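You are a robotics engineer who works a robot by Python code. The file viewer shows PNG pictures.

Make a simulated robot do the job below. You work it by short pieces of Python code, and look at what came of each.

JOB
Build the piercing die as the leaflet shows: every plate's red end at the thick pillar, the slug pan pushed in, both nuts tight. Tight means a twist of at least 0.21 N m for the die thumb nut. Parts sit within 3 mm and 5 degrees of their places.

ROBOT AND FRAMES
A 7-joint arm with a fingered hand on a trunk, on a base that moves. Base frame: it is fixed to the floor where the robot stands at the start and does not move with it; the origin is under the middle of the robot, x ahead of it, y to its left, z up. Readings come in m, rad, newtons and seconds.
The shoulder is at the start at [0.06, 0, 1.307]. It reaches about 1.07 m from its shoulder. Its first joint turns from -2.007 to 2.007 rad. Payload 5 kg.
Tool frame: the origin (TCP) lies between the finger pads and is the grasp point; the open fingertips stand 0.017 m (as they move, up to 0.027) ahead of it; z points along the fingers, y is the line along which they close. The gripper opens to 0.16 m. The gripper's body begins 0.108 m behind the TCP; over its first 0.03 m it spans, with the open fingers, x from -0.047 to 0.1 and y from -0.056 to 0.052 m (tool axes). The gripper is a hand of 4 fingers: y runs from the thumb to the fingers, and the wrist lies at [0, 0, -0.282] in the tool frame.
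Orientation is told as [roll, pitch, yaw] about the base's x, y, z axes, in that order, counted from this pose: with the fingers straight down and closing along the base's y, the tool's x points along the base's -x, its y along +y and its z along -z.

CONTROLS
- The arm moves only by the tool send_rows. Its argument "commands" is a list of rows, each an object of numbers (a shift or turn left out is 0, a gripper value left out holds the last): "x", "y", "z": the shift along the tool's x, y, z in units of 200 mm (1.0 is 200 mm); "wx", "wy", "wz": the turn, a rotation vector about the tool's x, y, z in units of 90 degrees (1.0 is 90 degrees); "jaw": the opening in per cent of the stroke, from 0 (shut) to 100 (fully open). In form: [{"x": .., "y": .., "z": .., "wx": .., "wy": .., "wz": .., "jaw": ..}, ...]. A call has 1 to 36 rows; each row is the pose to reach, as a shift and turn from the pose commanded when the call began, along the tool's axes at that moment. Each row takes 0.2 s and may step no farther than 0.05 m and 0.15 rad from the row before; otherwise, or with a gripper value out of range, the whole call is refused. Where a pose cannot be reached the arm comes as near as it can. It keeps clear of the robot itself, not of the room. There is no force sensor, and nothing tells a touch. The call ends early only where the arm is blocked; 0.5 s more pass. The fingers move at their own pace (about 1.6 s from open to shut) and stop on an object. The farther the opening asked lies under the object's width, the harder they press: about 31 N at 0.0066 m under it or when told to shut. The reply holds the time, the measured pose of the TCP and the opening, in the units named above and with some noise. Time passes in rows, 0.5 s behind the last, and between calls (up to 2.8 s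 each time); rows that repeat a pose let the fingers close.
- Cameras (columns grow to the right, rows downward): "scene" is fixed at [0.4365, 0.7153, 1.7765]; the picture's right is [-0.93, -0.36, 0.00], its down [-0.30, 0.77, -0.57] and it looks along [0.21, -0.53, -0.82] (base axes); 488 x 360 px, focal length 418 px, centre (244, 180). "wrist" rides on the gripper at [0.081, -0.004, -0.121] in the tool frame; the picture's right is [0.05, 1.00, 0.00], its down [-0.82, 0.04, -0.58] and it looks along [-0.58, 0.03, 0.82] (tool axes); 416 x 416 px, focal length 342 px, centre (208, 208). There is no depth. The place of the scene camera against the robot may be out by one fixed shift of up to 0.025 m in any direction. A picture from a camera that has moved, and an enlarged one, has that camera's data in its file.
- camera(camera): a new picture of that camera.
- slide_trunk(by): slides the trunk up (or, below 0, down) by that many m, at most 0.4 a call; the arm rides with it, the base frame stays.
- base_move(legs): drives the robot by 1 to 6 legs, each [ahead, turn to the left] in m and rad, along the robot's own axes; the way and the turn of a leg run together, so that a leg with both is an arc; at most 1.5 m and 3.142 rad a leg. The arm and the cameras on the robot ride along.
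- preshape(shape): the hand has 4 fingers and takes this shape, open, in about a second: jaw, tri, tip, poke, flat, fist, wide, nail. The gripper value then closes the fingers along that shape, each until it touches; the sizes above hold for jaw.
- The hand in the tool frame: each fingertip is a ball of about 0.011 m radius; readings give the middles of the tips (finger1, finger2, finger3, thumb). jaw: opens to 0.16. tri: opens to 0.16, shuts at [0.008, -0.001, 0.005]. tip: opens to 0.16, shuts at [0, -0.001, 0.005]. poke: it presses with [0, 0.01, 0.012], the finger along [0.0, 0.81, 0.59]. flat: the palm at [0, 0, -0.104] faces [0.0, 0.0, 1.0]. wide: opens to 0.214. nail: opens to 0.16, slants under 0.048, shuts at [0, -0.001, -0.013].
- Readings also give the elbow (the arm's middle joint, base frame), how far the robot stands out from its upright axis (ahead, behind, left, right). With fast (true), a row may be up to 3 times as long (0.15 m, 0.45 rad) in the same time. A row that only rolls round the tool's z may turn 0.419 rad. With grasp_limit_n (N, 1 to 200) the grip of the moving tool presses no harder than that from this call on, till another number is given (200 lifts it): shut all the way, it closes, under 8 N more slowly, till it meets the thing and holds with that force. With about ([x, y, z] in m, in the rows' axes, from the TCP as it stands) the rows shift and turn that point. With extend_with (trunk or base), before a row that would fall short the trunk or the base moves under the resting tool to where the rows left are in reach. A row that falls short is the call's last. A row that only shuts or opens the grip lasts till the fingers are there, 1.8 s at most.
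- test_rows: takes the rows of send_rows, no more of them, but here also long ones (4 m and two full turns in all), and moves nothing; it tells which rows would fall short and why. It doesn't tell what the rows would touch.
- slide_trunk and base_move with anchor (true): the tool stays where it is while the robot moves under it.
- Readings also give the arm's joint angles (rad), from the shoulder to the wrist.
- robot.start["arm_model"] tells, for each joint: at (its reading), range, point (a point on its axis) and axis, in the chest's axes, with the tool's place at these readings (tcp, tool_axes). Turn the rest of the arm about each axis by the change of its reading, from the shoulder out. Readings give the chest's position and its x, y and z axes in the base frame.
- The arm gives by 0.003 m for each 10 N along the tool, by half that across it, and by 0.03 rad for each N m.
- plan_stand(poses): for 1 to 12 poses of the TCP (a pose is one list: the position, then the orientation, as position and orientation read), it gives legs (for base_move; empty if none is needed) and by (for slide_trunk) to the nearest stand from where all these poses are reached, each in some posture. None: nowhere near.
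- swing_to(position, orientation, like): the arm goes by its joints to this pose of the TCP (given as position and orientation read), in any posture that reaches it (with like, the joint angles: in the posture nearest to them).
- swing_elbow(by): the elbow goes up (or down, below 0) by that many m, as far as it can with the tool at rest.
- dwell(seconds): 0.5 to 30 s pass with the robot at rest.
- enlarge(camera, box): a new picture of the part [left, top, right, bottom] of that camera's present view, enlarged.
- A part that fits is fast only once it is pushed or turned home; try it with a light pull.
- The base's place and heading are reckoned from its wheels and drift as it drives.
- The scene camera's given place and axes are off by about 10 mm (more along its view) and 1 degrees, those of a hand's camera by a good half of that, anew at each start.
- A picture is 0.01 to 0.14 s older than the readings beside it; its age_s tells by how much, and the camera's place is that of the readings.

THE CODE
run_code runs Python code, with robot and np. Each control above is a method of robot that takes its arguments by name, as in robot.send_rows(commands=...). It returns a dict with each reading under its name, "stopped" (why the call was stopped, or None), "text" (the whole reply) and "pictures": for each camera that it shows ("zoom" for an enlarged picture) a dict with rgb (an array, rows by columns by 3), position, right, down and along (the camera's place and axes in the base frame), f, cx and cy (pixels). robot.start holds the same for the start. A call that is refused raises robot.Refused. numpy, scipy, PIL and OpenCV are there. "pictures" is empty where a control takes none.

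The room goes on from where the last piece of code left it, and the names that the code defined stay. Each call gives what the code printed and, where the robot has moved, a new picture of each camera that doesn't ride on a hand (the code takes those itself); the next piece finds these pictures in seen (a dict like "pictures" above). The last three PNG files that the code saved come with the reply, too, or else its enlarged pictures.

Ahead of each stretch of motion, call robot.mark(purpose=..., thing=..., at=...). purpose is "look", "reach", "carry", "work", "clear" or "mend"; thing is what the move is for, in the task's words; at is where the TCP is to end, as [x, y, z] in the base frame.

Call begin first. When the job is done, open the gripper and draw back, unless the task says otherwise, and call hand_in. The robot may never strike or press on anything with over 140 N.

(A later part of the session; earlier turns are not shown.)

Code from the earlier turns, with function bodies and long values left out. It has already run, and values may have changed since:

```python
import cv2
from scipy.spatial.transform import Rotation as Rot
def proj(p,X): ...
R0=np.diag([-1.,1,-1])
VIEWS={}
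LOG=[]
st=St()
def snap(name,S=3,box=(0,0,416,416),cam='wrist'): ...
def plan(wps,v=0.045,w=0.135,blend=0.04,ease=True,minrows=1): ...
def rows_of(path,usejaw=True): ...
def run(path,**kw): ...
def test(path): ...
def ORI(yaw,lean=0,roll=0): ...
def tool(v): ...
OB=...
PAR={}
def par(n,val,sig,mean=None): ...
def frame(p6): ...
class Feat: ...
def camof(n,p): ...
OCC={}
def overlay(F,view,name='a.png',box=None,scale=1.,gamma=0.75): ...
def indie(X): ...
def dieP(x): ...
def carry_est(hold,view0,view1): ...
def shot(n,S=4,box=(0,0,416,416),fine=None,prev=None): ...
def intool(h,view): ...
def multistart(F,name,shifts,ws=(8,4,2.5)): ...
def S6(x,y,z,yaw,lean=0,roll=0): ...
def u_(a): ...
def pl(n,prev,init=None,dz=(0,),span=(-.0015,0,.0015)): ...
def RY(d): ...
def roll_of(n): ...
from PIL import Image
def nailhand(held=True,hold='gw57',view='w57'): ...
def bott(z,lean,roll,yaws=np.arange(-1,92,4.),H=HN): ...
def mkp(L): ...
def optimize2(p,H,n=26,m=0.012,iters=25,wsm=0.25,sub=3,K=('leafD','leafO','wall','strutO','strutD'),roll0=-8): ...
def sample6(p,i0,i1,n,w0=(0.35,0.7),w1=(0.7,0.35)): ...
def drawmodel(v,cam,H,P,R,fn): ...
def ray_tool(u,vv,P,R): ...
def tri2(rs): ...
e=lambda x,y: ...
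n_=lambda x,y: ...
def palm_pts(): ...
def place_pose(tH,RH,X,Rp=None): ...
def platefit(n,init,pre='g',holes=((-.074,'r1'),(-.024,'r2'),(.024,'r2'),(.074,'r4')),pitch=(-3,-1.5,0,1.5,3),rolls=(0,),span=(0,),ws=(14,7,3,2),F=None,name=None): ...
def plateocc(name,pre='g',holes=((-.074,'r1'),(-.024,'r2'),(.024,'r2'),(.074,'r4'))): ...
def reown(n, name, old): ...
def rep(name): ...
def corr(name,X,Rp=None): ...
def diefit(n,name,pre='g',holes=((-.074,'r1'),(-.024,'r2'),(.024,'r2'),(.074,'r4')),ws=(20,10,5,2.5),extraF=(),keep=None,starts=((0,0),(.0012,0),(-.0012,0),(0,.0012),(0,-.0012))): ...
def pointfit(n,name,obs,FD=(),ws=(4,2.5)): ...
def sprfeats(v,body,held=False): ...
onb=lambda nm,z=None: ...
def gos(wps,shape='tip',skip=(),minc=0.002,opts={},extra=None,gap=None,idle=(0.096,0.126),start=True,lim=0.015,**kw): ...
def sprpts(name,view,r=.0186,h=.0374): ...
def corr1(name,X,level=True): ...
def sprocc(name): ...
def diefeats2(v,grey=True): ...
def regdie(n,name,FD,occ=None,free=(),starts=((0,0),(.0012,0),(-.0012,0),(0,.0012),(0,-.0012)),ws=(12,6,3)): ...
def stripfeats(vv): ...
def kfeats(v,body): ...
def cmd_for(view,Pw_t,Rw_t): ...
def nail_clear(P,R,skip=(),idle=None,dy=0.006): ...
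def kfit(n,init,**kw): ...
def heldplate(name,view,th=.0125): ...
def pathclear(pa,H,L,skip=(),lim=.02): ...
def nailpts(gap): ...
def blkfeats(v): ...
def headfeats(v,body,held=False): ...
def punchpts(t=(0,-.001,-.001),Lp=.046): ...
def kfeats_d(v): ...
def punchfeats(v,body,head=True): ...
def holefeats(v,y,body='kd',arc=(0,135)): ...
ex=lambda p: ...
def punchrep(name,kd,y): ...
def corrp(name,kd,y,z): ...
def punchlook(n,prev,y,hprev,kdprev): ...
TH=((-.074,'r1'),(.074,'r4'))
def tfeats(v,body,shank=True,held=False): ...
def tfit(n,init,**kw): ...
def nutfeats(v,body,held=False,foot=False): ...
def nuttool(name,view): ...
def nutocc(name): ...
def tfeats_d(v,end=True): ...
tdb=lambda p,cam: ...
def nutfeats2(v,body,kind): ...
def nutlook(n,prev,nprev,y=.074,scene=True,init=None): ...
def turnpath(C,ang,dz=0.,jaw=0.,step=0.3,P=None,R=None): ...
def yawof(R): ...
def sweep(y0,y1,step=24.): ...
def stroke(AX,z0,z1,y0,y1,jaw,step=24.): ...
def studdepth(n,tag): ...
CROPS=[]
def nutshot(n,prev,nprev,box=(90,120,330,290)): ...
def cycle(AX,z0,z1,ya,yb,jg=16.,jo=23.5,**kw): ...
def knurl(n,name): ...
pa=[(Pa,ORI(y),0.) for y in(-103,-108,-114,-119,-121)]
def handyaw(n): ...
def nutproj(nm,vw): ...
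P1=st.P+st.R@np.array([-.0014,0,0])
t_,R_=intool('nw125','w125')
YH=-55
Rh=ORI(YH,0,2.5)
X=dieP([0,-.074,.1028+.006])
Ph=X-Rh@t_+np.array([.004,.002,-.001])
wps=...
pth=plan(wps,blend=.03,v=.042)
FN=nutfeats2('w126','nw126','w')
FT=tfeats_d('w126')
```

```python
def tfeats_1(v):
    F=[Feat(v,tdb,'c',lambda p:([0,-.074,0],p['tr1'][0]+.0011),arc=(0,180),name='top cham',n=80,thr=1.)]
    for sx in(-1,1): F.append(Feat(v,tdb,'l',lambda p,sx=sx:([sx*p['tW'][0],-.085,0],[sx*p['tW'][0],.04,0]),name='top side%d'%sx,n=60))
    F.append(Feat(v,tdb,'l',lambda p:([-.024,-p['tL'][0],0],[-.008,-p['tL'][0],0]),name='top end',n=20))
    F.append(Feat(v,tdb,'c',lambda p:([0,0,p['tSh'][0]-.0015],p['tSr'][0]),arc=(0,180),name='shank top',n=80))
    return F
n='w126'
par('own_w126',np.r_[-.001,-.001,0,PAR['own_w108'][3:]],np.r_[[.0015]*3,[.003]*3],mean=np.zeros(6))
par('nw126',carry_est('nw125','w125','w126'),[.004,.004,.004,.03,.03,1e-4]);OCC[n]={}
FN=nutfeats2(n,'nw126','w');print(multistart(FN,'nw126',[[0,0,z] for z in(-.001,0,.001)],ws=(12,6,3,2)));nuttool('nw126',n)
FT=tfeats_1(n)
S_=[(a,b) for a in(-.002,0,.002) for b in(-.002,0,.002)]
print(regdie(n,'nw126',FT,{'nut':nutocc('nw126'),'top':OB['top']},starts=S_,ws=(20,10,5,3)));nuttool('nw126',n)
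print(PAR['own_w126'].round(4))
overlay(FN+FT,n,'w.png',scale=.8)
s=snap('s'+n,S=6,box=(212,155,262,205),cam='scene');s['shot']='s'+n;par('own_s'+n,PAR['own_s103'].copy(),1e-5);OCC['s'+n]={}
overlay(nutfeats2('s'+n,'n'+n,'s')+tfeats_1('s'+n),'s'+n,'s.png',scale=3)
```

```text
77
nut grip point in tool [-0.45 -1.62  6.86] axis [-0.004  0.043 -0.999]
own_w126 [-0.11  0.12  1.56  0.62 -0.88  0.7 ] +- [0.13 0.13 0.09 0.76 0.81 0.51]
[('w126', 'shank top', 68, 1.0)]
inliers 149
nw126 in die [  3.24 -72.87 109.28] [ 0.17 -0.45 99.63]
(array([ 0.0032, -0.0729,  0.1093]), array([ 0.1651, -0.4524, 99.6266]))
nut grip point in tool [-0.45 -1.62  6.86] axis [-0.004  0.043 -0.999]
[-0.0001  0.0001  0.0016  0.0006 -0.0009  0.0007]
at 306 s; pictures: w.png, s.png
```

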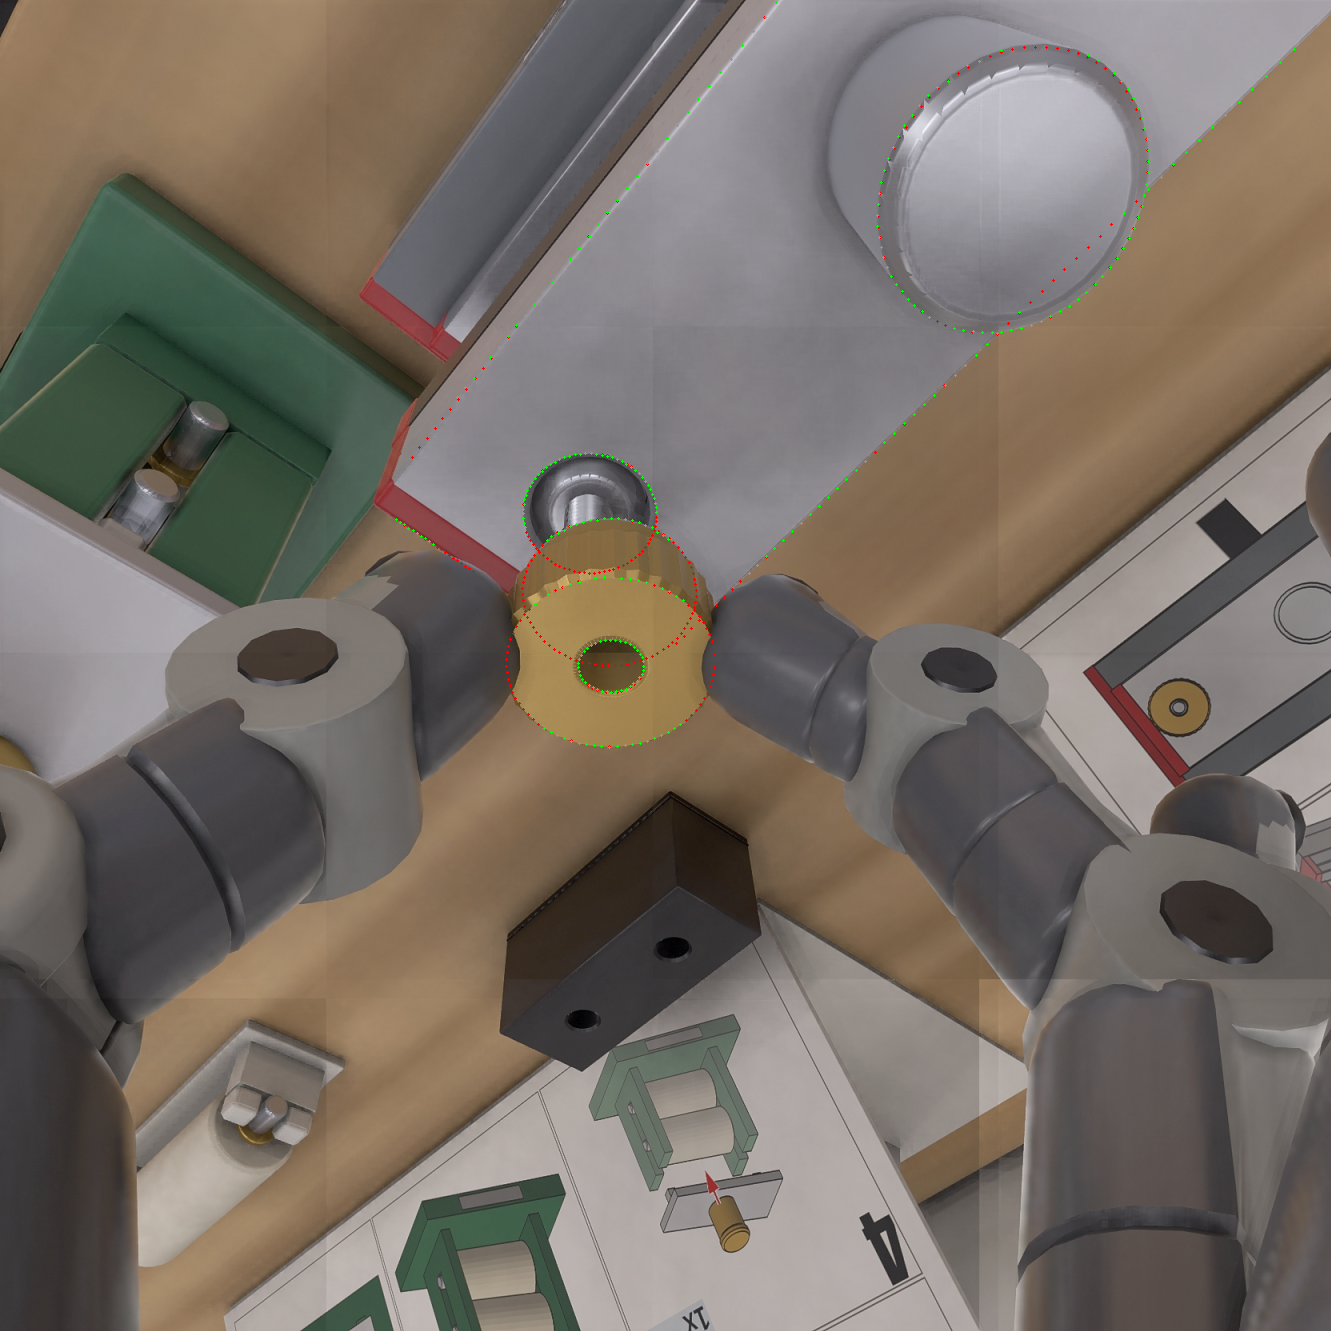

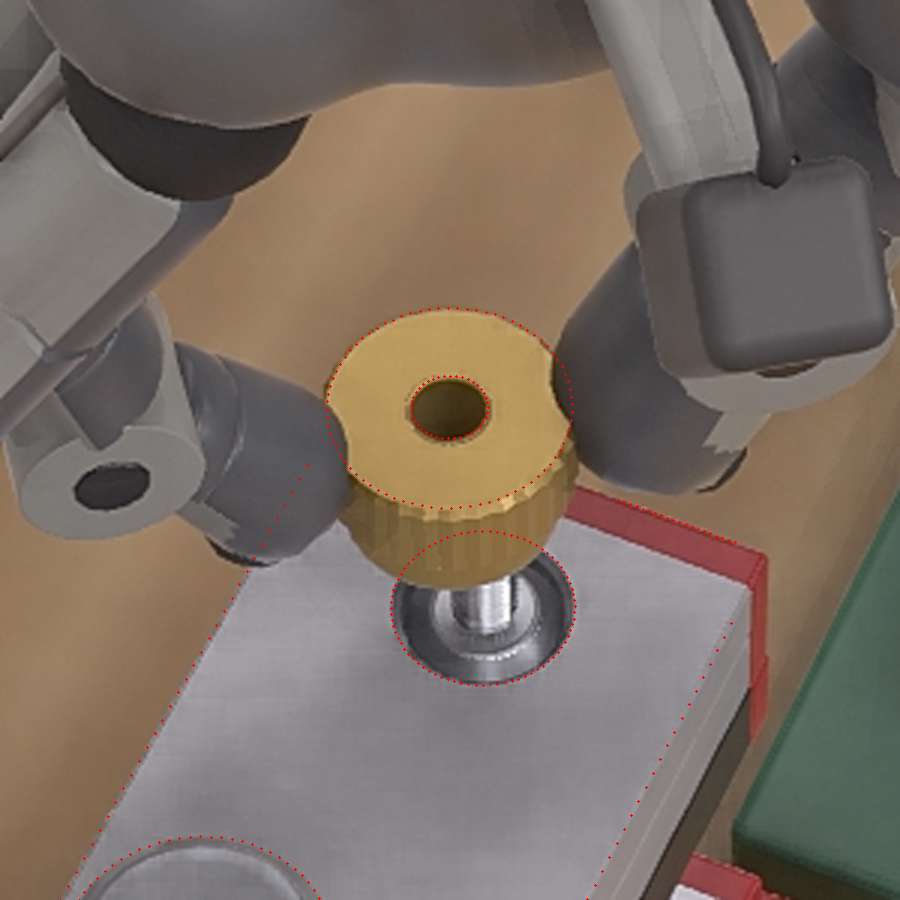

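```python
print(PAR['txy'],PAR['tr1'])
f=snap('w126b',S=6,box=(150,130,220,200));f['shot']='w126';c=camof('w126b',PAR)
im=cv2.resize(c['rgb'],None,fx=2.5,fy=2.5,interpolation=cv2.INTER_CUBIC).copy()
a=np.linspace(0,2*np.pi,48,endpoint=False)
for z,r,col in((.086,.004,(255,0,0)),(.092,.004,(0,255,0)),(.086,.0075,(0,128,255))):
    X=np.array([dieP([r*np.cos(t),-.074+r*np.sin(t),z]) for t in a]);u=proj(c,X)*2.5
    for q in u: cv2.circle(im,(int(q[0]),int(q[1])),1,col,-1)
Image.fromarray(im).save('w.png')
P2,R2=corr1('nw126',[0,-.074,.0985]);print(P2,st.P,Rot.from_matrix(R2@R0.T).as_euler('xyz',degrees=True))
```

```text
[0.     0.0004] [0.0098]
[0.6415 0.2411 1.0341] [0.6449 0.242  1.0449] [  2.43    -0.4764 -54.9998]
at 306 s; pictures: w.png
```

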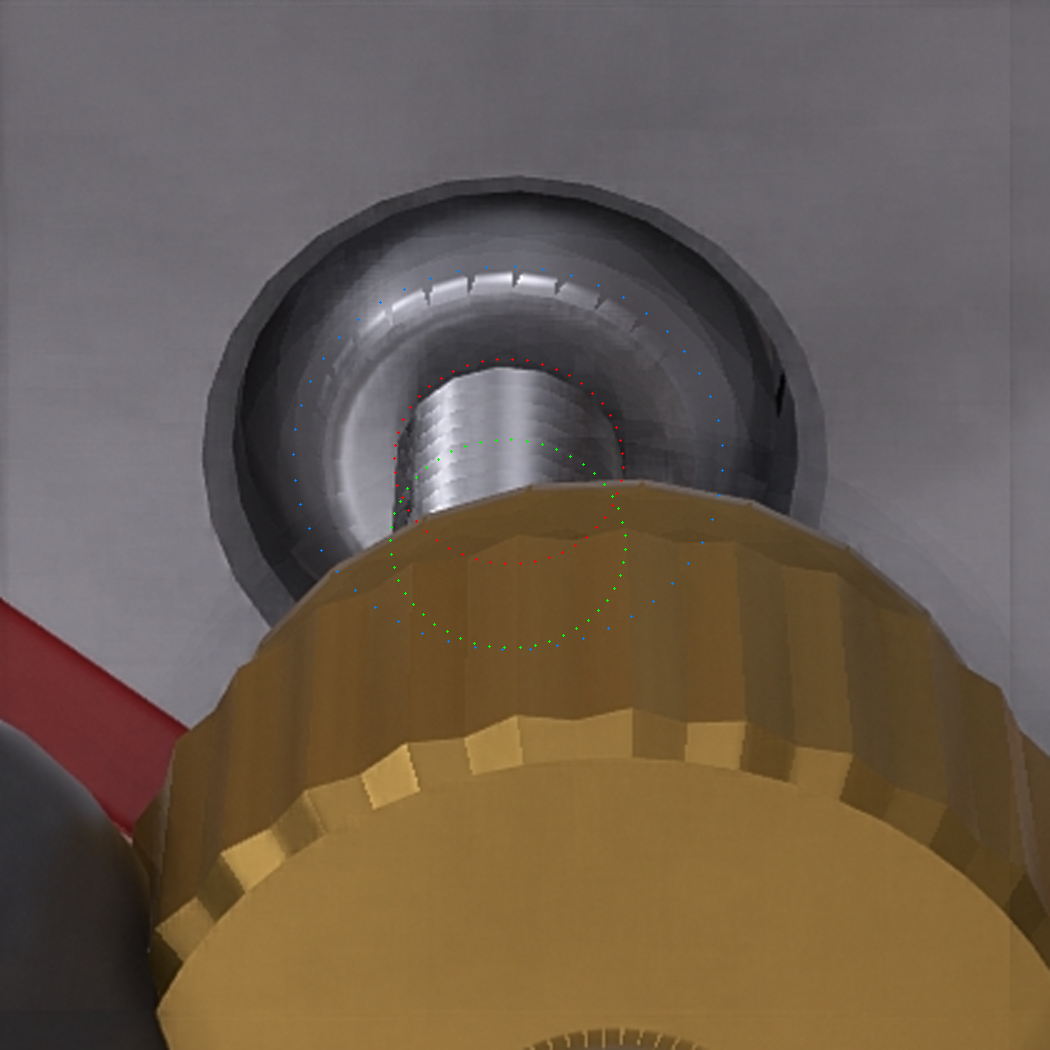

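```python
def nutlook1(n,prev,nprev,scene=True):
    v=shot(n,S=4,prev=prev,box=(60,0,416,300))
    par('n'+n,carry_est(nprev,prev,n),[.004,.004,.004,.03,.03,1e-4]);OCC[n]={}
    FN=nutfeats2(n,'n'+n,'w');multistart(FN,'n'+n,[[0,0,z] for z in(-.001,0,.0015,.003,.005)],ws=(12,6,3,2))
    FT=tfeats_1(n)
    regdie(n,'n'+n,FT,{'nut':nutocc('n'+n),'top':OB['top']},starts=[(a,b) for a in(-.0015,0,.0015) for b in(-.0015,0,.0015)],ws=(14,7,3));nuttool('n'+n,n)
    overlay(FN+FT,n,'w.png',scale=.8)
    if scene:
        s=snap('s'+n,S=6,box=(212,160,262,210),cam='scene');s['shot']='s'+n;par('own_s'+n,PAR['own_s103'].copy(),1e-5);OCC['s'+n]={}
        overlay(nutfeats2('s'+n,'n'+n,'s'),'s'+n,'s.png',scale=2.5)
run([(P2+[0,0,.0075],R2,0),(P2+[0,0,.0055],R2,0),(P2+[0,0,.002],R2,0),(P2,R2,0)])
nutlook1('w127','w126','nw126')
```

```text
t 307.1 stop None pos [0.6411, 0.2398, 1.0349] err mm [-0.4 -1.3  0.8] rot err [ 0.003  0.001 -0.003] gap 0.0227 q [-0.077, 0.531, 0.555, 2.152, -0.703, 0.635, 0.258] chest [0.2006, -0.0003, 1.3087]
own_w127 [ 0.16  1.83  1.63  4.5  -1.67 -0.26] +- [0.11 0.14 0.07 0.83 0.72 0.54]
[('w127', 'shank top', 53, 0.7)]
inliers 108
nw127 in die [ -0.42 -74.31  96.42] [ 1.92 -4.45 99.61]
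nut grip point in tool [-0.26 -2.87  8.31] axis [-0.088  0.037 -0.995]
at 307 s; pictures: scene, w.png, s.png
```

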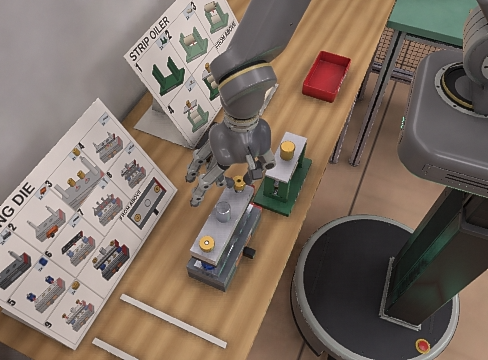

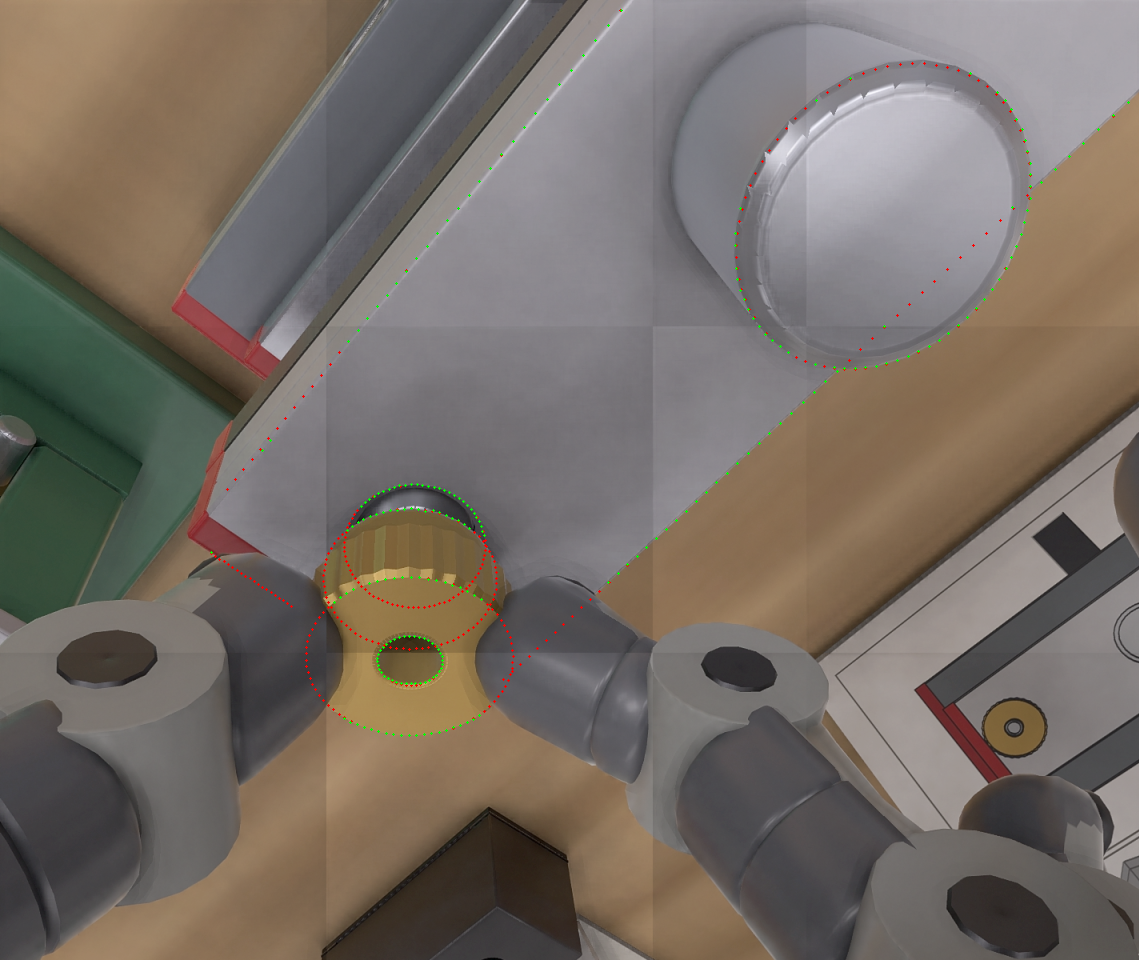

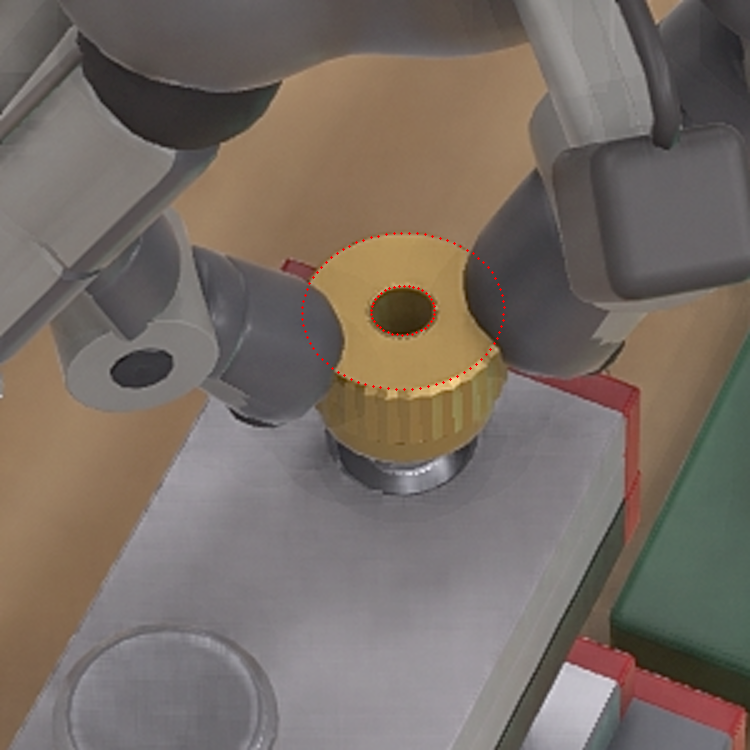

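```python
o,Rr=frame(PAR['nw127']);g=indie(o+Rr@[0,0,.0145]);print(g*1000)
d=dieP([0,-.074,0])-dieP([g[0],g[1],0]);print(d*1000)
P3=st.P+d+[0,0,-.007];R3=st.R.copy();print(P3)
run([(st.P+d*.8+[0,0,-.0015],R3,0),(st.P+d+[0,0,-.0045],R3,0),(P3,R3,0)])
nutlook1('w128','w127','nw127');studdepth('w128',0)
```

```text
[  0.2464 -75.3346 110.8711]
[-0.1753  1.3458 -0.0001]
[0.6413 0.2425 1.0271]
t 307.9 stop None pos [0.643, 0.2423, 1.0364] err mm [ 1.7 -0.2  9.3] rot err [ 0.001  0.    -0.003] gap 0.0196 q [-0.075, 0.534, 0.565, 2.147, -0.721, 0.646, 0.271] chest [0.1996, -0.0012, 1.3083]
own_w128 [-1.45  0.66  1.6   2.23 -1.86  1.43] +- [0.12 0.12 0.1  0.76 0.85 0.55]
[('w128', 'shank top', 59, 1.0)]
inliers 117
nw128 in die [  2.5  -75.71  98.99] [ 3.28 -2.87 99.68]
nut grip point in tool [-3.38 -2.1   7.85] axis [-0.078  0.07  -0.994]
at 308 s; pictures: scene, w.png, s.png, a.png
```

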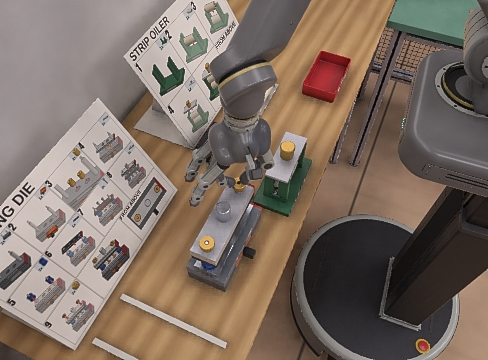

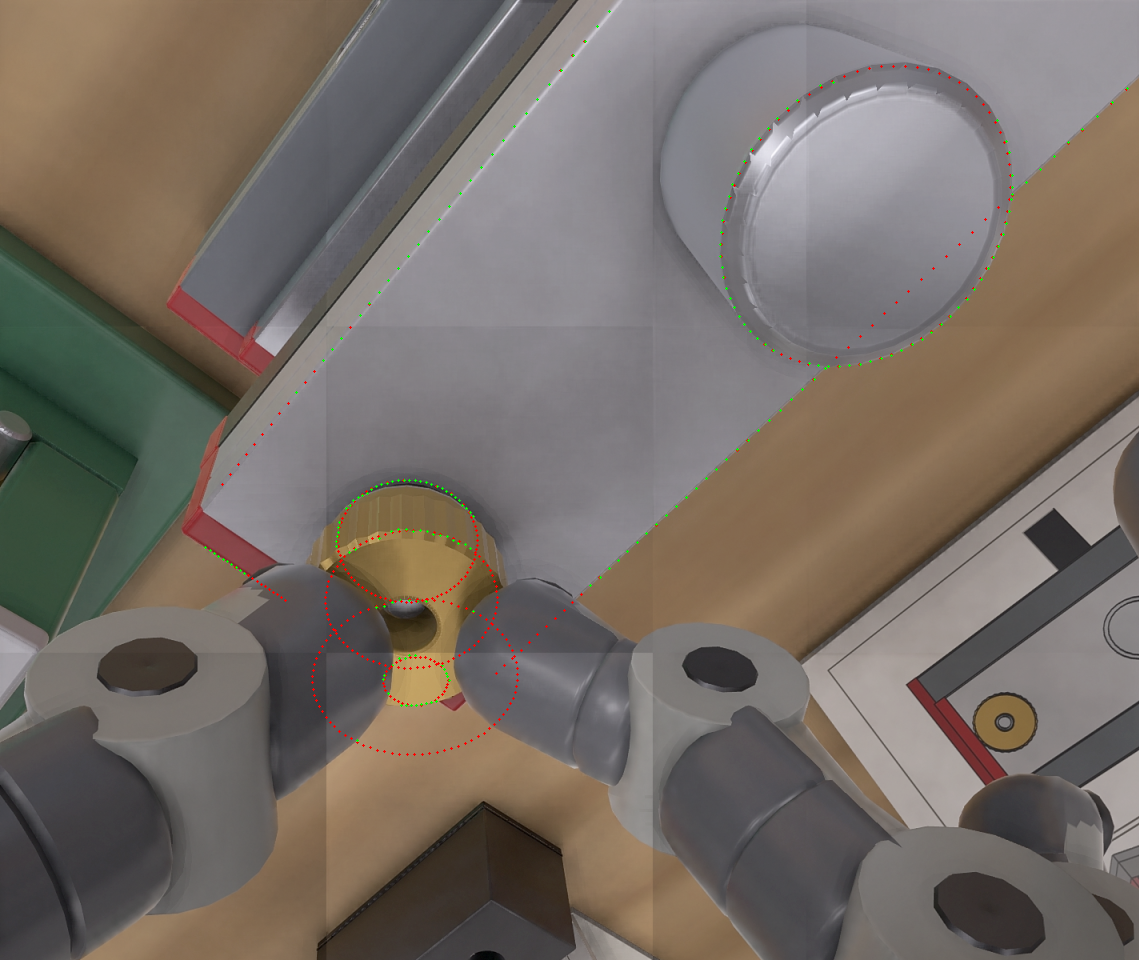

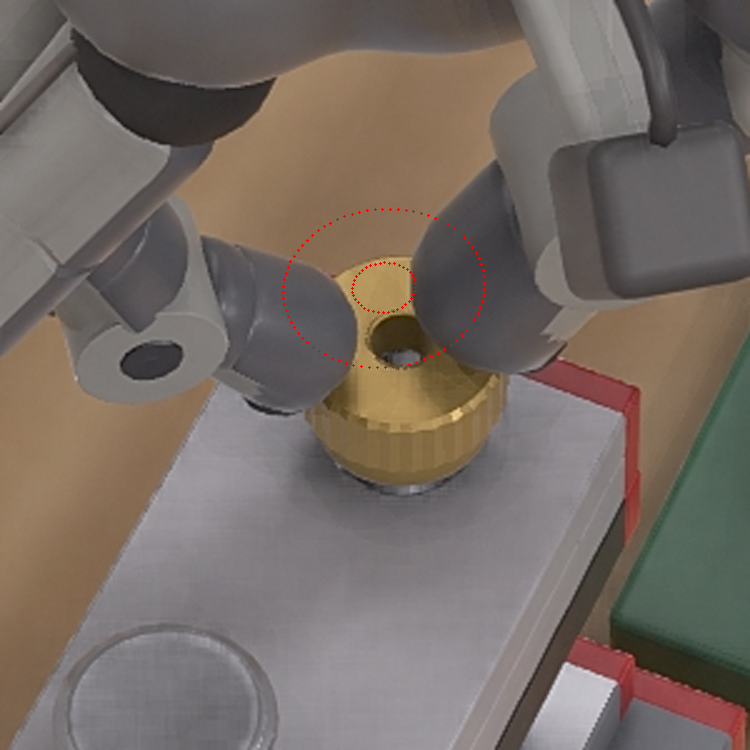

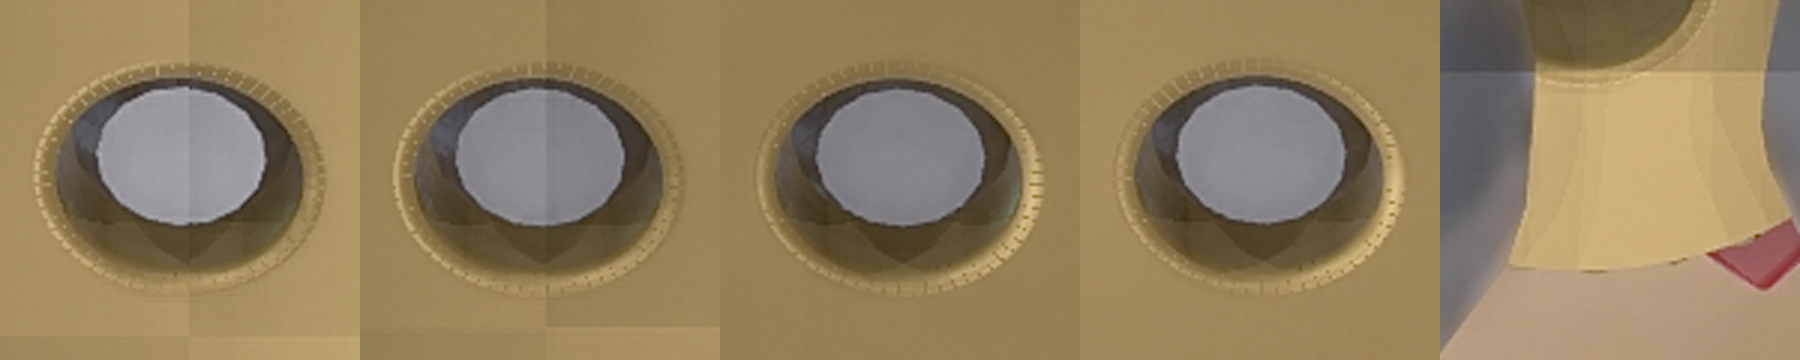

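```python
n='w128';par('nw128',np.r_[dieP([0,-.074,.0915]),0,0,0],[.002,.002,.002,.02,.02,1e-4]);OCC[n]={}
FN=nutfeats2(n,'nw128','w');print(multistart(FN,'nw128',[[0,0,z] for z in(-.001,0,.001)],ws=(8,4,3,2)));rep('nw128');nuttool('nw128',n)
CROPS.pop();overlay(FN,n,'w.png',scale=.8);studdepth(n,0)
for k in ('w126','w127','w128'): print(k,(VIEWS[k]['Pc']-tool(camof(k,PAR))[0]).round(4),(VIEWS[k]['r']['position']-tool(camof(k,PAR))[0]).round(4))
print(dieP([0,-.074,0]),st.r['text'])
```

```text
80
nw128 in die [  0.04 -74.07  91.64] [ 0.03 -0.35  3.04]
nut grip point in tool [ 0.49 -3.78 15.07] axis [-0.004  0.039 -0.999]
w126 [ 0.0003  0.0013 -0.0018] [-0.0004  0.0013 -0.0006]
w127 [-0.0009  0.002  -0.0011] [-0.0013  0.0007 -0.0004]
w128 [-0.0018  0.0024 -0.0102] [-0.0001  0.0022 -0.0009]
[0.6404 0.2387 0.917 ] t: 307.9
position: [0.643, 0.2423, 1.0364]
orientation: [0.043, -0.007, -0.963]
finger_gap: 0.0196
shape: tip
fingertips: [[0.0295, 0.0951, 0.0034], [0.0005, 0.0145, 0.0037], [-0.0305, 0.0946, 0.0038], [0.0, -0.0161, 0.0013]]
joint angles: [-0.075, 0.534, 0.565, 2.147, -0.721, 0.646, 0.271]
elbow: [0.4812, 0.0356, 1.626]
joints allow a turn about the tool's z of: [4.887, -3.491]
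trunk travel left (down, up): [-0.916, 0.074]
robot x, y, heading: [0.2017, 0.0019, -0.0]
stands out: [0.554, 0.302, 0.345, 0.345]
chest position: [0.1996, -0.0012, 1.3083]
chest axes: [[1.0, -0.0006, 0.0007], [0.0006, 1.0, 0.0007], [-0.0007, -0.0007, 1.0]]
at 308 s; pictures: w.png, a.png
```

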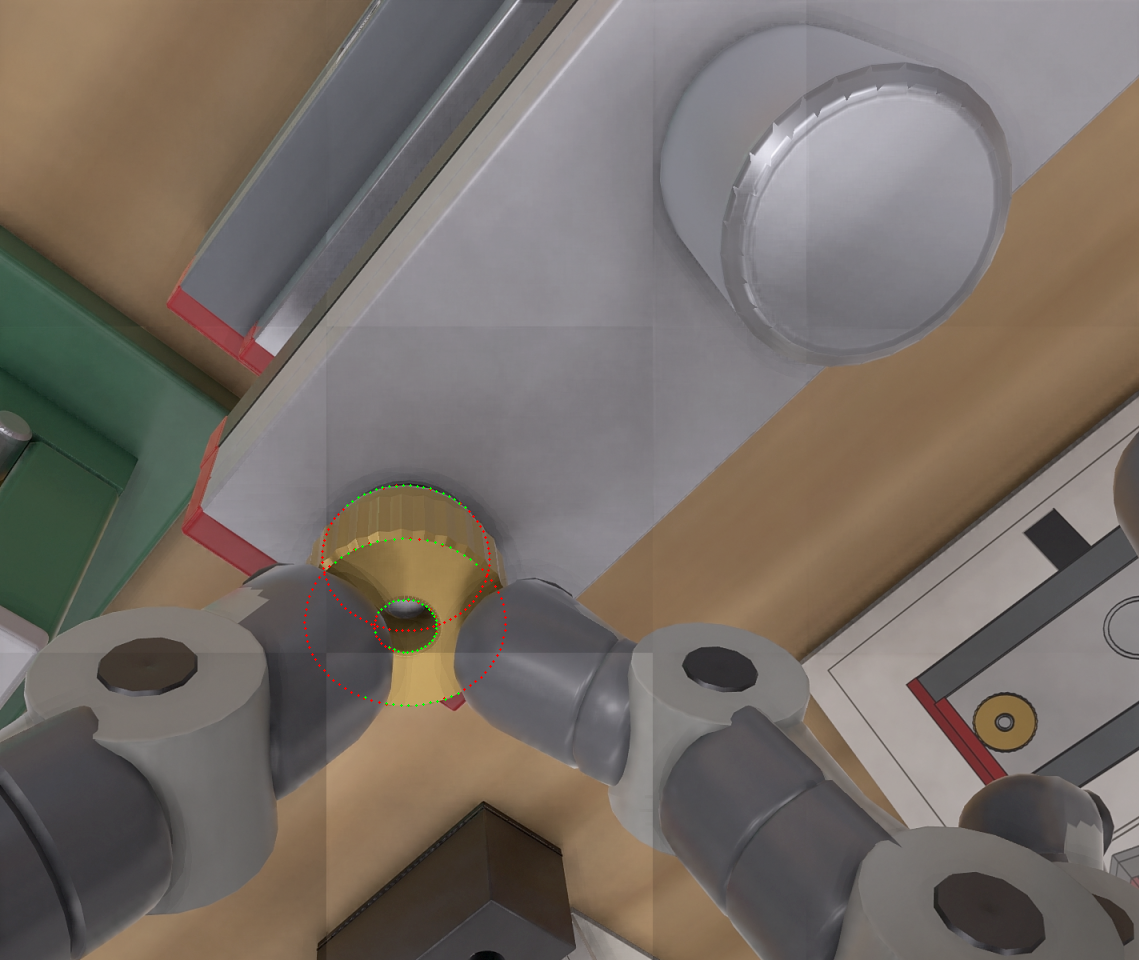

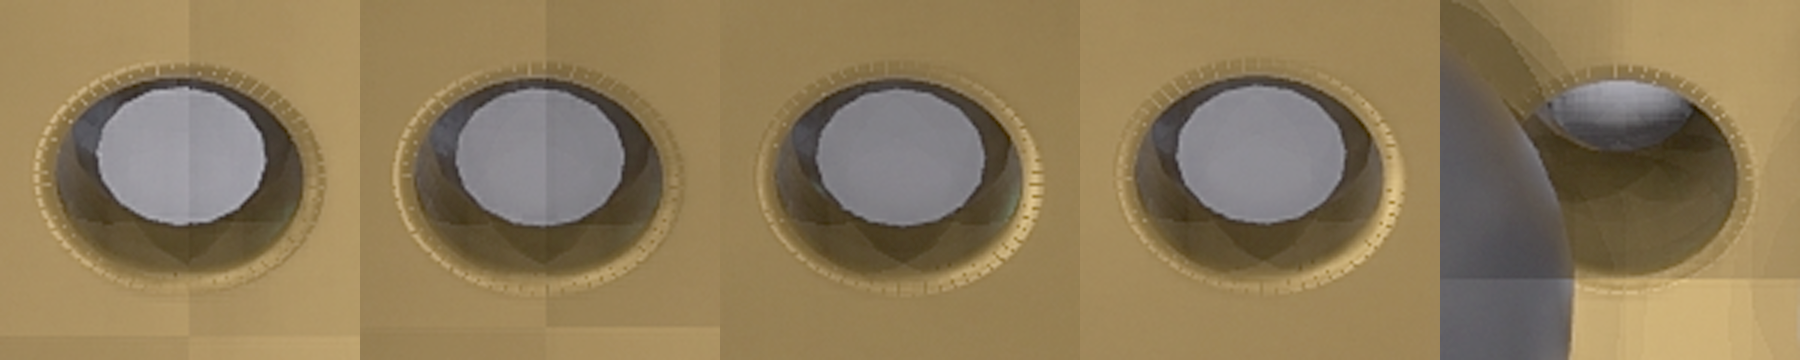

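```python
am=robot.start['arm_model'];print([j['range'] for j in am['joints']] if 'joints' in am else am)
for P_,R_,r in LOG[-24:]: print(r['t'],P_.round(4),round(yawof(R_),1),np.round(r['joint_angles'],2),np.round(r['position'],4),r['finger_gap'])
AX1=np.array([.6403,.2403])
def stroke1(z0,z1,y0,y1,jaw,step=24.):
    ss,ys=sweep(y0,y1,step);return [(np.r_[AX1,z0+(z1-z0)*s]+ORI(y)@[0,.001,0],ORI(y),jaw) for s,y in zip(ss,ys)]
for ye in (-205,-215,-227,-240):
    pa=stroke1(1.024,1.024,-47,ye,16)
    print(ye,len(pa),robot.test_rows(commands=rows_of(pa))['text'][:300])
pa=stroke1(1.0203,1.0203,-47,-240,16,step=8)
print(clear2(pa,'tip',('nutA','table','stud1','pil1'),.02,None,.024,False))
pa=stroke1(1.0203,1.0203,-47,-240,23.5,step=8)
print(clear2(pa,'tip',('nutA','table','stud1','pil1'),.02,None,None,False))
```

```text
{'at': [1.35403, 0.19844, 0.74037, 1.85127, -0.52918, 1.3542, -2.51537], 'range': [[-1.95477, 1.95477], [-0.31416, 2.70526], [-2.56563, 2.56563], [0.03491, 2.56563], [-2.86234, 2.86234], [-2.86234, 2.86234], [-3.00197, 3.00197]], 'point': [[0.06, 0.0, -0.0999], [0.06, 0.0, 0.0001], [0.0649, -0.0223, 0.1139], [0.1086, -0.0967, 0.3736], [0.216, -0.1713, 0.3575], [0.4221, -0.3014, 0.2476], [0.4221, -0.3014, 0.1776]], 'axis': [[0.0, 0.0, -1.0], [0.9766, 0.215, 0.0], [0.0424, -0.1925, 0.9804], [0.5788, 0.8046, 0.133], [0.7709, -0.4865, -0.4112], [0.7018, 0.5069, -0.5005], [-0.0001, -0.0005, -1.0]], 'slides': [False, False, False, False, False, False, False], 'tcp': [0.4221, -0.3015, -0.0341], 'tool_axes': [[-1.0, 0.0005, 0.0001], [0.0005, 1.0, -0.0005], [-0.0001, -0.0005, -1.0]]}
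Traceback (most recent call last):
  File "code224", line 3, in <module>
    for P_,R_,r in LOG[-24:]: print(r['t'],P_.round(4),round(yawof(R_),1),np.round(r['joint_angles'],2),np.round(r['position'],4),r['finger_gap'])
                                                                                   ~^^^^^^^^^^^^^^^^
KeyError: 'joint_angles'
at 308 s; pictures: none, as the robot has not moved
```

```python
print(st.r.keys())
qk=[k for k in st.r if 'joint' in k and 'turn' not in k][0]
for P_,R_,r in LOG[-24:]: print(r['t'],P_.round(4),round(yawof(R_),1),np.round(r[qk],2),np.round(r['position'],4),r['finger_gap'])
AX1=np.array([.6403,.2403])
def stroke1(z0,z1,y0,y1,jaw,step=24.):
    ss,ys=sweep(y0,y1,step);return [(np.r_[AX1,z0+(z1-z0)*s]+ORI(y)@[0,.001,0],ORI(y),jaw) for s,y in zip(ss,ys)]
for ye in (-205,-215,-227,-234):
    pa=stroke1(1.024,1.024,-55,ye,16,step=8)
    print(ye,len(pa),robot.test_rows(commands=rows_of(pa))['text'][:300])
pa=stroke1(1.0203,1.0203,-47,-240,16,step=8)
print(clear2(pa,'tip',('nutA','table','stud1','pil1'),.02,None,.024,False))
pa=stroke1(1.0203,1.0203,-47,-240,23.5,step=8)
print(clear2(pa,'tip',('nutA','table','stud1','pil1'),.02,None,None,False))
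```

```text
dict_keys(['stopped', 'text', 't', 'position', 'orientation', 'finger_gap', 'shape', 'fingertips', 'joint angles', 'elbow', "joints allow a turn about the tool's z of", 'trunk travel left (down, up)', 'robot x, y, heading', 'stands out', 'chest position', 'chest axes', 'pictures'])
236.6 [ 0.7755 -0.0553  0.8813] 75.0 [ 0.72  1.16  0.79  1.79 -1.4   0.93 -2.42] [ 0.7756 -0.0548  0.8818] 0.0266
240.5 [0.6485 0.3881 1.0451] 87.0 [-0.02  0.98  1.06  1.76 -1.29  1.23 -1.98] [0.6472 0.3876 1.0455] 0.025
242.0 [0.6498 0.3857 1.035 ] 87.0 [-0.02  1.    1.05  1.75 -1.29  1.23 -2.  ] [0.6498 0.3845 1.0349] 0.025
243.0 [0.6498 0.3857 1.03  ] 87.0 [-0.02  1.01  1.04  1.76 -1.29  1.22 -1.99] [0.6495 0.3832 1.0309] 0.025
243.9 [0.6501 0.3868 1.0265] 87.0 [-0.03  1.01  1.04  1.75 -1.29  1.22 -1.99] [0.6493 0.3859 1.028 ] 0.0256
247.6 [0.6522 0.3876 1.0256] -145.0 [-0.41  0.74  0.52  1.77 -0.83  0.93  1.97] [0.652  0.3886 1.0277] 0.026
251.8 [0.65   0.3885 1.024 ] 133.0 [-0.01  1.05  1.1   1.79 -1.43  1.24 -2.7 ] [0.6491 0.3887 1.025 ] 0.0363
255.5 [0.6503 0.3882 1.0231] -138.0 [-0.5   0.7   0.37  1.79 -0.58  0.83  1.68] [0.651  0.3878 1.0232] 0.0267
262.7 [0.6503 0.3882 1.0227] -138.0 [-0.59  0.69  0.24  1.79 -0.45  0.81  1.59] [0.6502 0.3873 1.0234] 0.026
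270.0 [0.6503 0.3882 1.0226] -138.0 [-0.58  0.69  0.26  1.78 -0.47  0.82  1.6 ] [0.6502 0.3873 1.0234] 0.0266
277.3 [0.6503 0.3882 1.0222] -138.0 [-0.57  0.69  0.27  1.79 -0.48  0.81  1.61] [0.6504 0.387  1.0234] 0.0257
283.6 [0.6503 0.3882 1.0203] -60.0 [-0.36  0.76  0.55  1.78 -0.78  0.88  0.44] [0.6495 0.387  1.0215] 0.0266
285.6 [0.6503 0.3882 1.0202] -100.0 [-0.46  0.72  0.42  1.79 -0.64  0.84  1.06] [0.6498 0.3846 1.0197] 0.0241
286.9 [0.6505 0.39   1.0202] -136.0 [-0.55  0.7   0.3   1.78 -0.52  0.81  1.6 ] [0.6504 0.3873 1.0212] 0.024
289.8 [0.6503 0.389  1.0202] -92.0 [-0.44  0.73  0.44  1.78 -0.67  0.85  0.94] [0.6505 0.388  1.0214] 0.0221
290.9 [0.6503 0.389  1.0202] -100.0 [-0.46  0.72  0.42  1.79 -0.64  0.83  1.05] [0.6494 0.389  1.0224] 0.022
292.5 [0.6503 0.389  1.0202] -121.0 [-0.51  0.71  0.36  1.78 -0.58  0.83  1.37] [0.6496 0.3895 1.0225] 0.0221
294.0 [0.6503 0.389  1.0202] -121.0 [-0.51  0.71  0.35  1.79 -0.57  0.82  1.38] [0.649  0.3887 1.0224] 0.0381
298.6 [ 0.7649 -0.3245  0.925 ] -152.0 [ 0.64  0.93  0.1   1.6  -0.36  0.67  0.48] [ 0.7644 -0.3271  0.9258] 0.0408
299.9 [ 0.7647 -0.3209  0.8814] -152.0 [ 0.62  1.02  0.09  1.58 -0.34  0.6   0.51] [ 0.7639 -0.3221  0.8809] 0.0408
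301.6 [ 0.7634 -0.3216  0.8814] -152.0 [ 0.63  1.02  0.09  1.58 -0.34  0.6   0.51] [ 0.7636 -0.3216  0.8808] 0.0258
305.9 [0.6449 0.242  1.0449] -55.0 [-0.05  0.51  0.58  2.14 -0.68  0.66  0.22] [0.6442 0.242  1.0461] 0.025
307.1 [0.6415 0.2411 1.0341] -55.0 [-0.08  0.53  0.56  2.15 -0.7   0.64  0.26] [0.6411 0.2398 1.0349] 0.0227
307.9 [0.6413 0.2425 1.0271] -55.0 [-0.08  0.53  0.56  2.15 -0.72  0.65  0.27] [0.643  0.2423 1.0364] 0.0196
-205 20 every row is in reach
fingertips at the last pose, as now bent (base frame): [[0.627, 0.14, 1.021], [0.633, 0.225, 1.021], [0.572, 0.165, 1.021], [0.646, 0.253, 1.024]]
-215 22 every row is in reach
fingertips at the last pose, as now bent (base frame): [[0.61, 0.143, 1.021], [0.631, 0.226, 1.021], [0.56, 0.178, 1.021], [0.649, 0.252, 1.024]]
-227 23 every row is in reach
fingertips at the last pose, as now bent (base frame): [[0.59, 0.152, 1.021], [0.628, 0.228, 1.021], [0.549, 0.196, 1.021], [0.651, 0.25, 1.024]]
-234 24 every row is in reach
fingertips at the last pose, as now bent (base frame): [[0.58, 0.159, 1.021], [0.627, 0.23, 1.021], [0.545, 0.207, 1.021], [0.652, 0.248, 1.024]]
{'top': (-0.0017, 'th', 0), 'shank': (0.0066, 'th', 17), 'pu1': (0.0164, 'th', 17.25)}
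{'top': (-0.0017, 'th', 0), 'shank': (0.0026, 'th', 17.25), 'pu1': (0.0131, 'th', 17)}
at 308 s; pictures: scene
```

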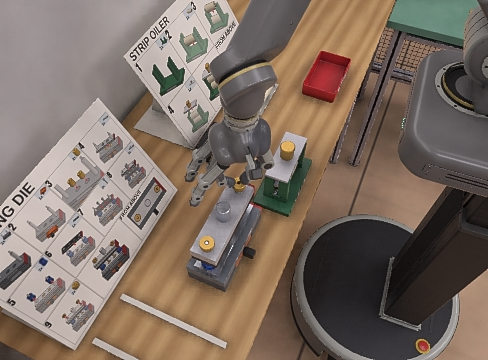

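```python
robot.mark(purpose='work',thing='second die thumb nut',at=[.6403,.2403,1.0235])
Pa=lambda z,y:np.r_[AX1,z]+ORI(y)@[0,.001,0]
pa=[(np.r_[st.P[:2],1.0375],st.R,23.5),(Pa(1.034,-51),ORI(-51,0,1.2),23.5),(Pa(1.026,-48),ORI(-48,0,.2),23.5),(Pa(1.0245,-47),ORI(-47),23.5),(Pa(1.0245,-47),ORI(-47),16)]+stroke1(1.0245,1.0233,-47,-223,16)
print(len(pa),clear2(pa,'tip',('nutA','table','stud1','pil1'),.02,None,.024,False))
run(pa,fast=True,grasp_limit_n=12)
def nutshot1(n,prev,box=(90,120,330,290)):
    v=shot(n,S=4,prev=prev,box=box);P,R=tool(camof(n,PAR))
    par('n'+n,np.r_[P+R@[0,-.001,.019],0,0,0],[.004,.004,.004,.01,.01,1e-4]);OCC[n]={}
    FN=nutfeats2(n,'n'+n,'w');k=multistart(FN,'n'+n,[[a,b_,0] for a in(-.003,-.0015,0,.0015,.003) for b_ in(-.003,-.0015,0,.0015,.003)],ws=(12,6,3,2));nuttool('n'+n,n);print(k,'foot z in die',round(indie(PAR['n'+n][:3])[2]*1000,2))
    overlay(FN,n,'w.png');studdepth(n,0)
nutshot1('w129','w128');print(np.round(st.r['fingertips'],4))
```

```text
14 {'top': (0.0013, 'th', 13), 'shank': (0.0086, 'th', 10.75), 'pu1': (0.0191, 'th', 10.75)}
t 311.8 stop None pos [0.6391, 0.2389, 1.0235] err mm [-0.5 -0.7  0.2] rot err [-0.001 -0.003 -0.003] gap 0.027 q [-0.679, 0.504, -0.129, 2.124, -0.03, 0.6, 2.627] chest [0.1999, -0.001, 1.3068]
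nut grip point in tool [ 0.88 -2.33  3.77] axis [ 0.004 -0.004 -1.   ]
90 foot z in die 92.09
[[ 0.03    0.0981  0.0033]
 [ 0.0001  0.0211  0.0063]
 [-0.0293  0.1026  0.0025]
 [ 0.0006 -0.0255  0.0043]]
at 312 s; pictures: scene, w.png, a.png
```

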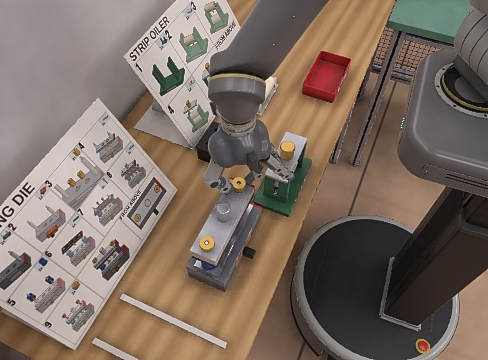

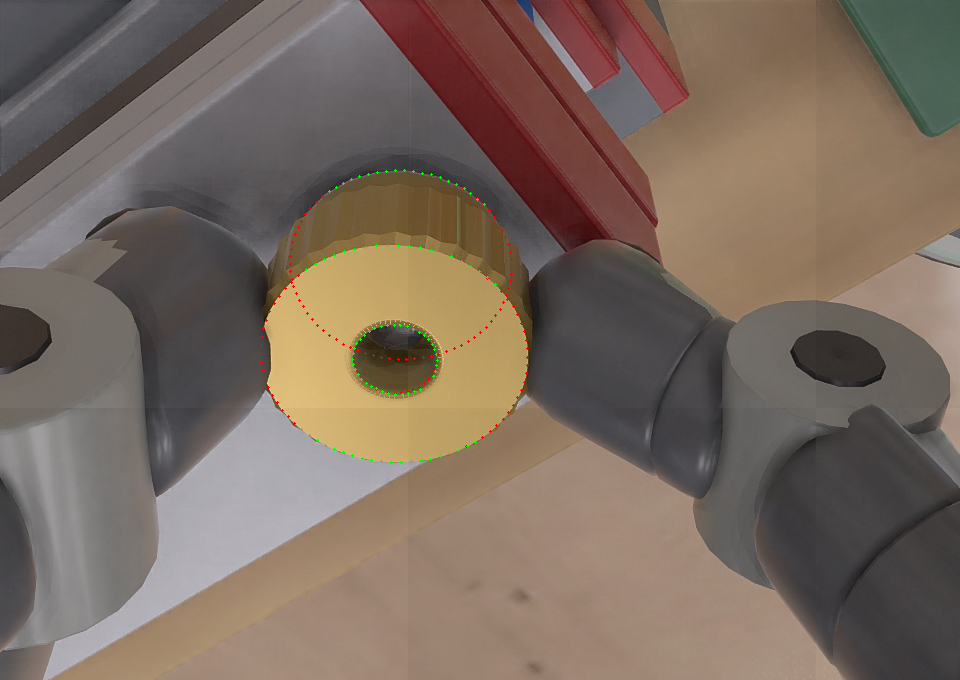

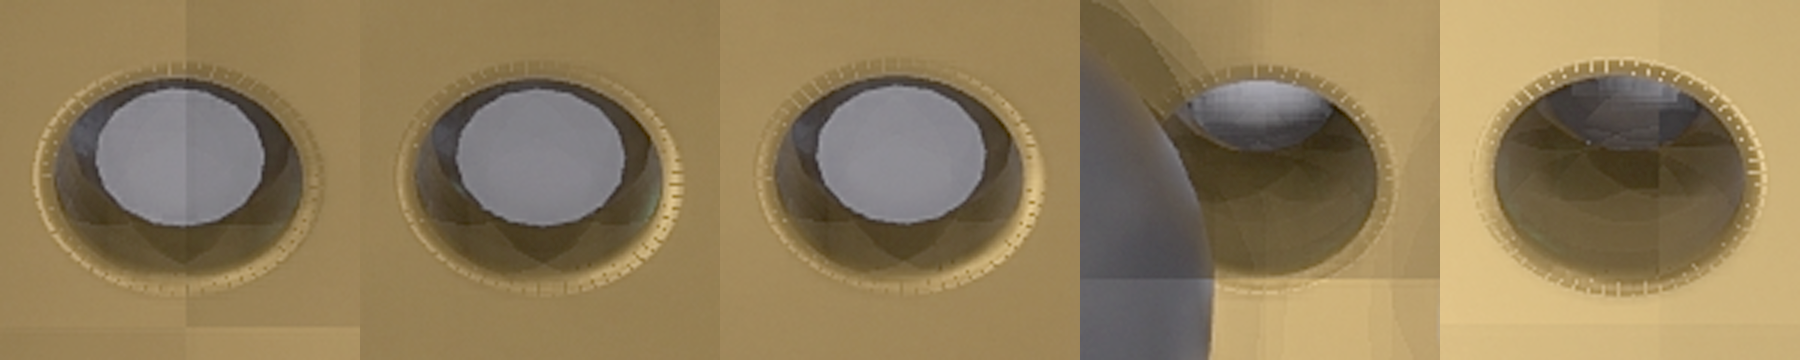

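```python
AX1=np.array([.6410,.2403]);ECC=.0004
def stroke1(z0,z1,y0,y1,jaw,step=24.):
    ss,ys=sweep(y0,y1,step);return [(np.r_[AX1,z0+(z1-z0)*s]+ORI(y)@[0,ECC,0],ORI(y),jaw) for s,y in zip(ss,ys)]
def cycle1(z0,z1,ya,yb,jg=16.,jo=23.5,**kw):
    y0=yawof(st.R);y0=y0-360 if y0>ya else y0
    back=stroke1(st.P[2],z0,y0,ya,jo)
    pa=[(st.P.copy(),st.R.copy(),jo)]+back+[(back[-1][0],back[-1][1],jg)]+stroke1(z0,z1,ya,yb,jg)
    return run(pa,fast=True,**kw)
TURN=176
for z0,z1 in((1.0238,1.0231),(1.0232,1.0225),(1.0226,1.0219)):
    r=cycle1(z0,z1,-47,-235);TURN+=188
    if r['stopped'] or not .023<r['finger_gap']<.029: break
print(TURN);nutshot1('w130','w129')
```

```text
t 317.7 stop None pos [0.6394, 0.2403, 1.0248] err mm [-1.3  0.2  1.7] rot err [ 0.003 -0.002 -0.007] gap 0.0277 q [-0.702, 0.506, -0.159, 2.124, 0.003, 0.604, 2.806] chest [0.2004, 0.0001, 1.3067]
t 323.2 stop None pos [0.641, 0.2392, 1.0236] err mm [ 0.3 -0.9  1.1] rot err [ 0.003 -0.003 -0.002] gap 0.0257 q [-0.728, 0.511, -0.19, 2.122, 0.037, 0.604, 2.775] chest [0.1996, -0.0008, 1.3074]
t 328.9 stop None pos [0.6402, 0.2391, 1.0214] err mm [-0.5 -1.  -0.5] rot err [ 0.007  0.001 -0.004] gap 0.0253 q [-0.754, 0.515, -0.222, 2.122, 0.073, 0.607, 2.738] chest [0.2001, -0.0006, 1.308]
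740
nut grip point in tool [ 0.69 -1.59  3.66] axis [-0.002 -0.005 -1.   ]
91 foot z in die 90.3
at 329 s; pictures: scene, w.png, a.png
```

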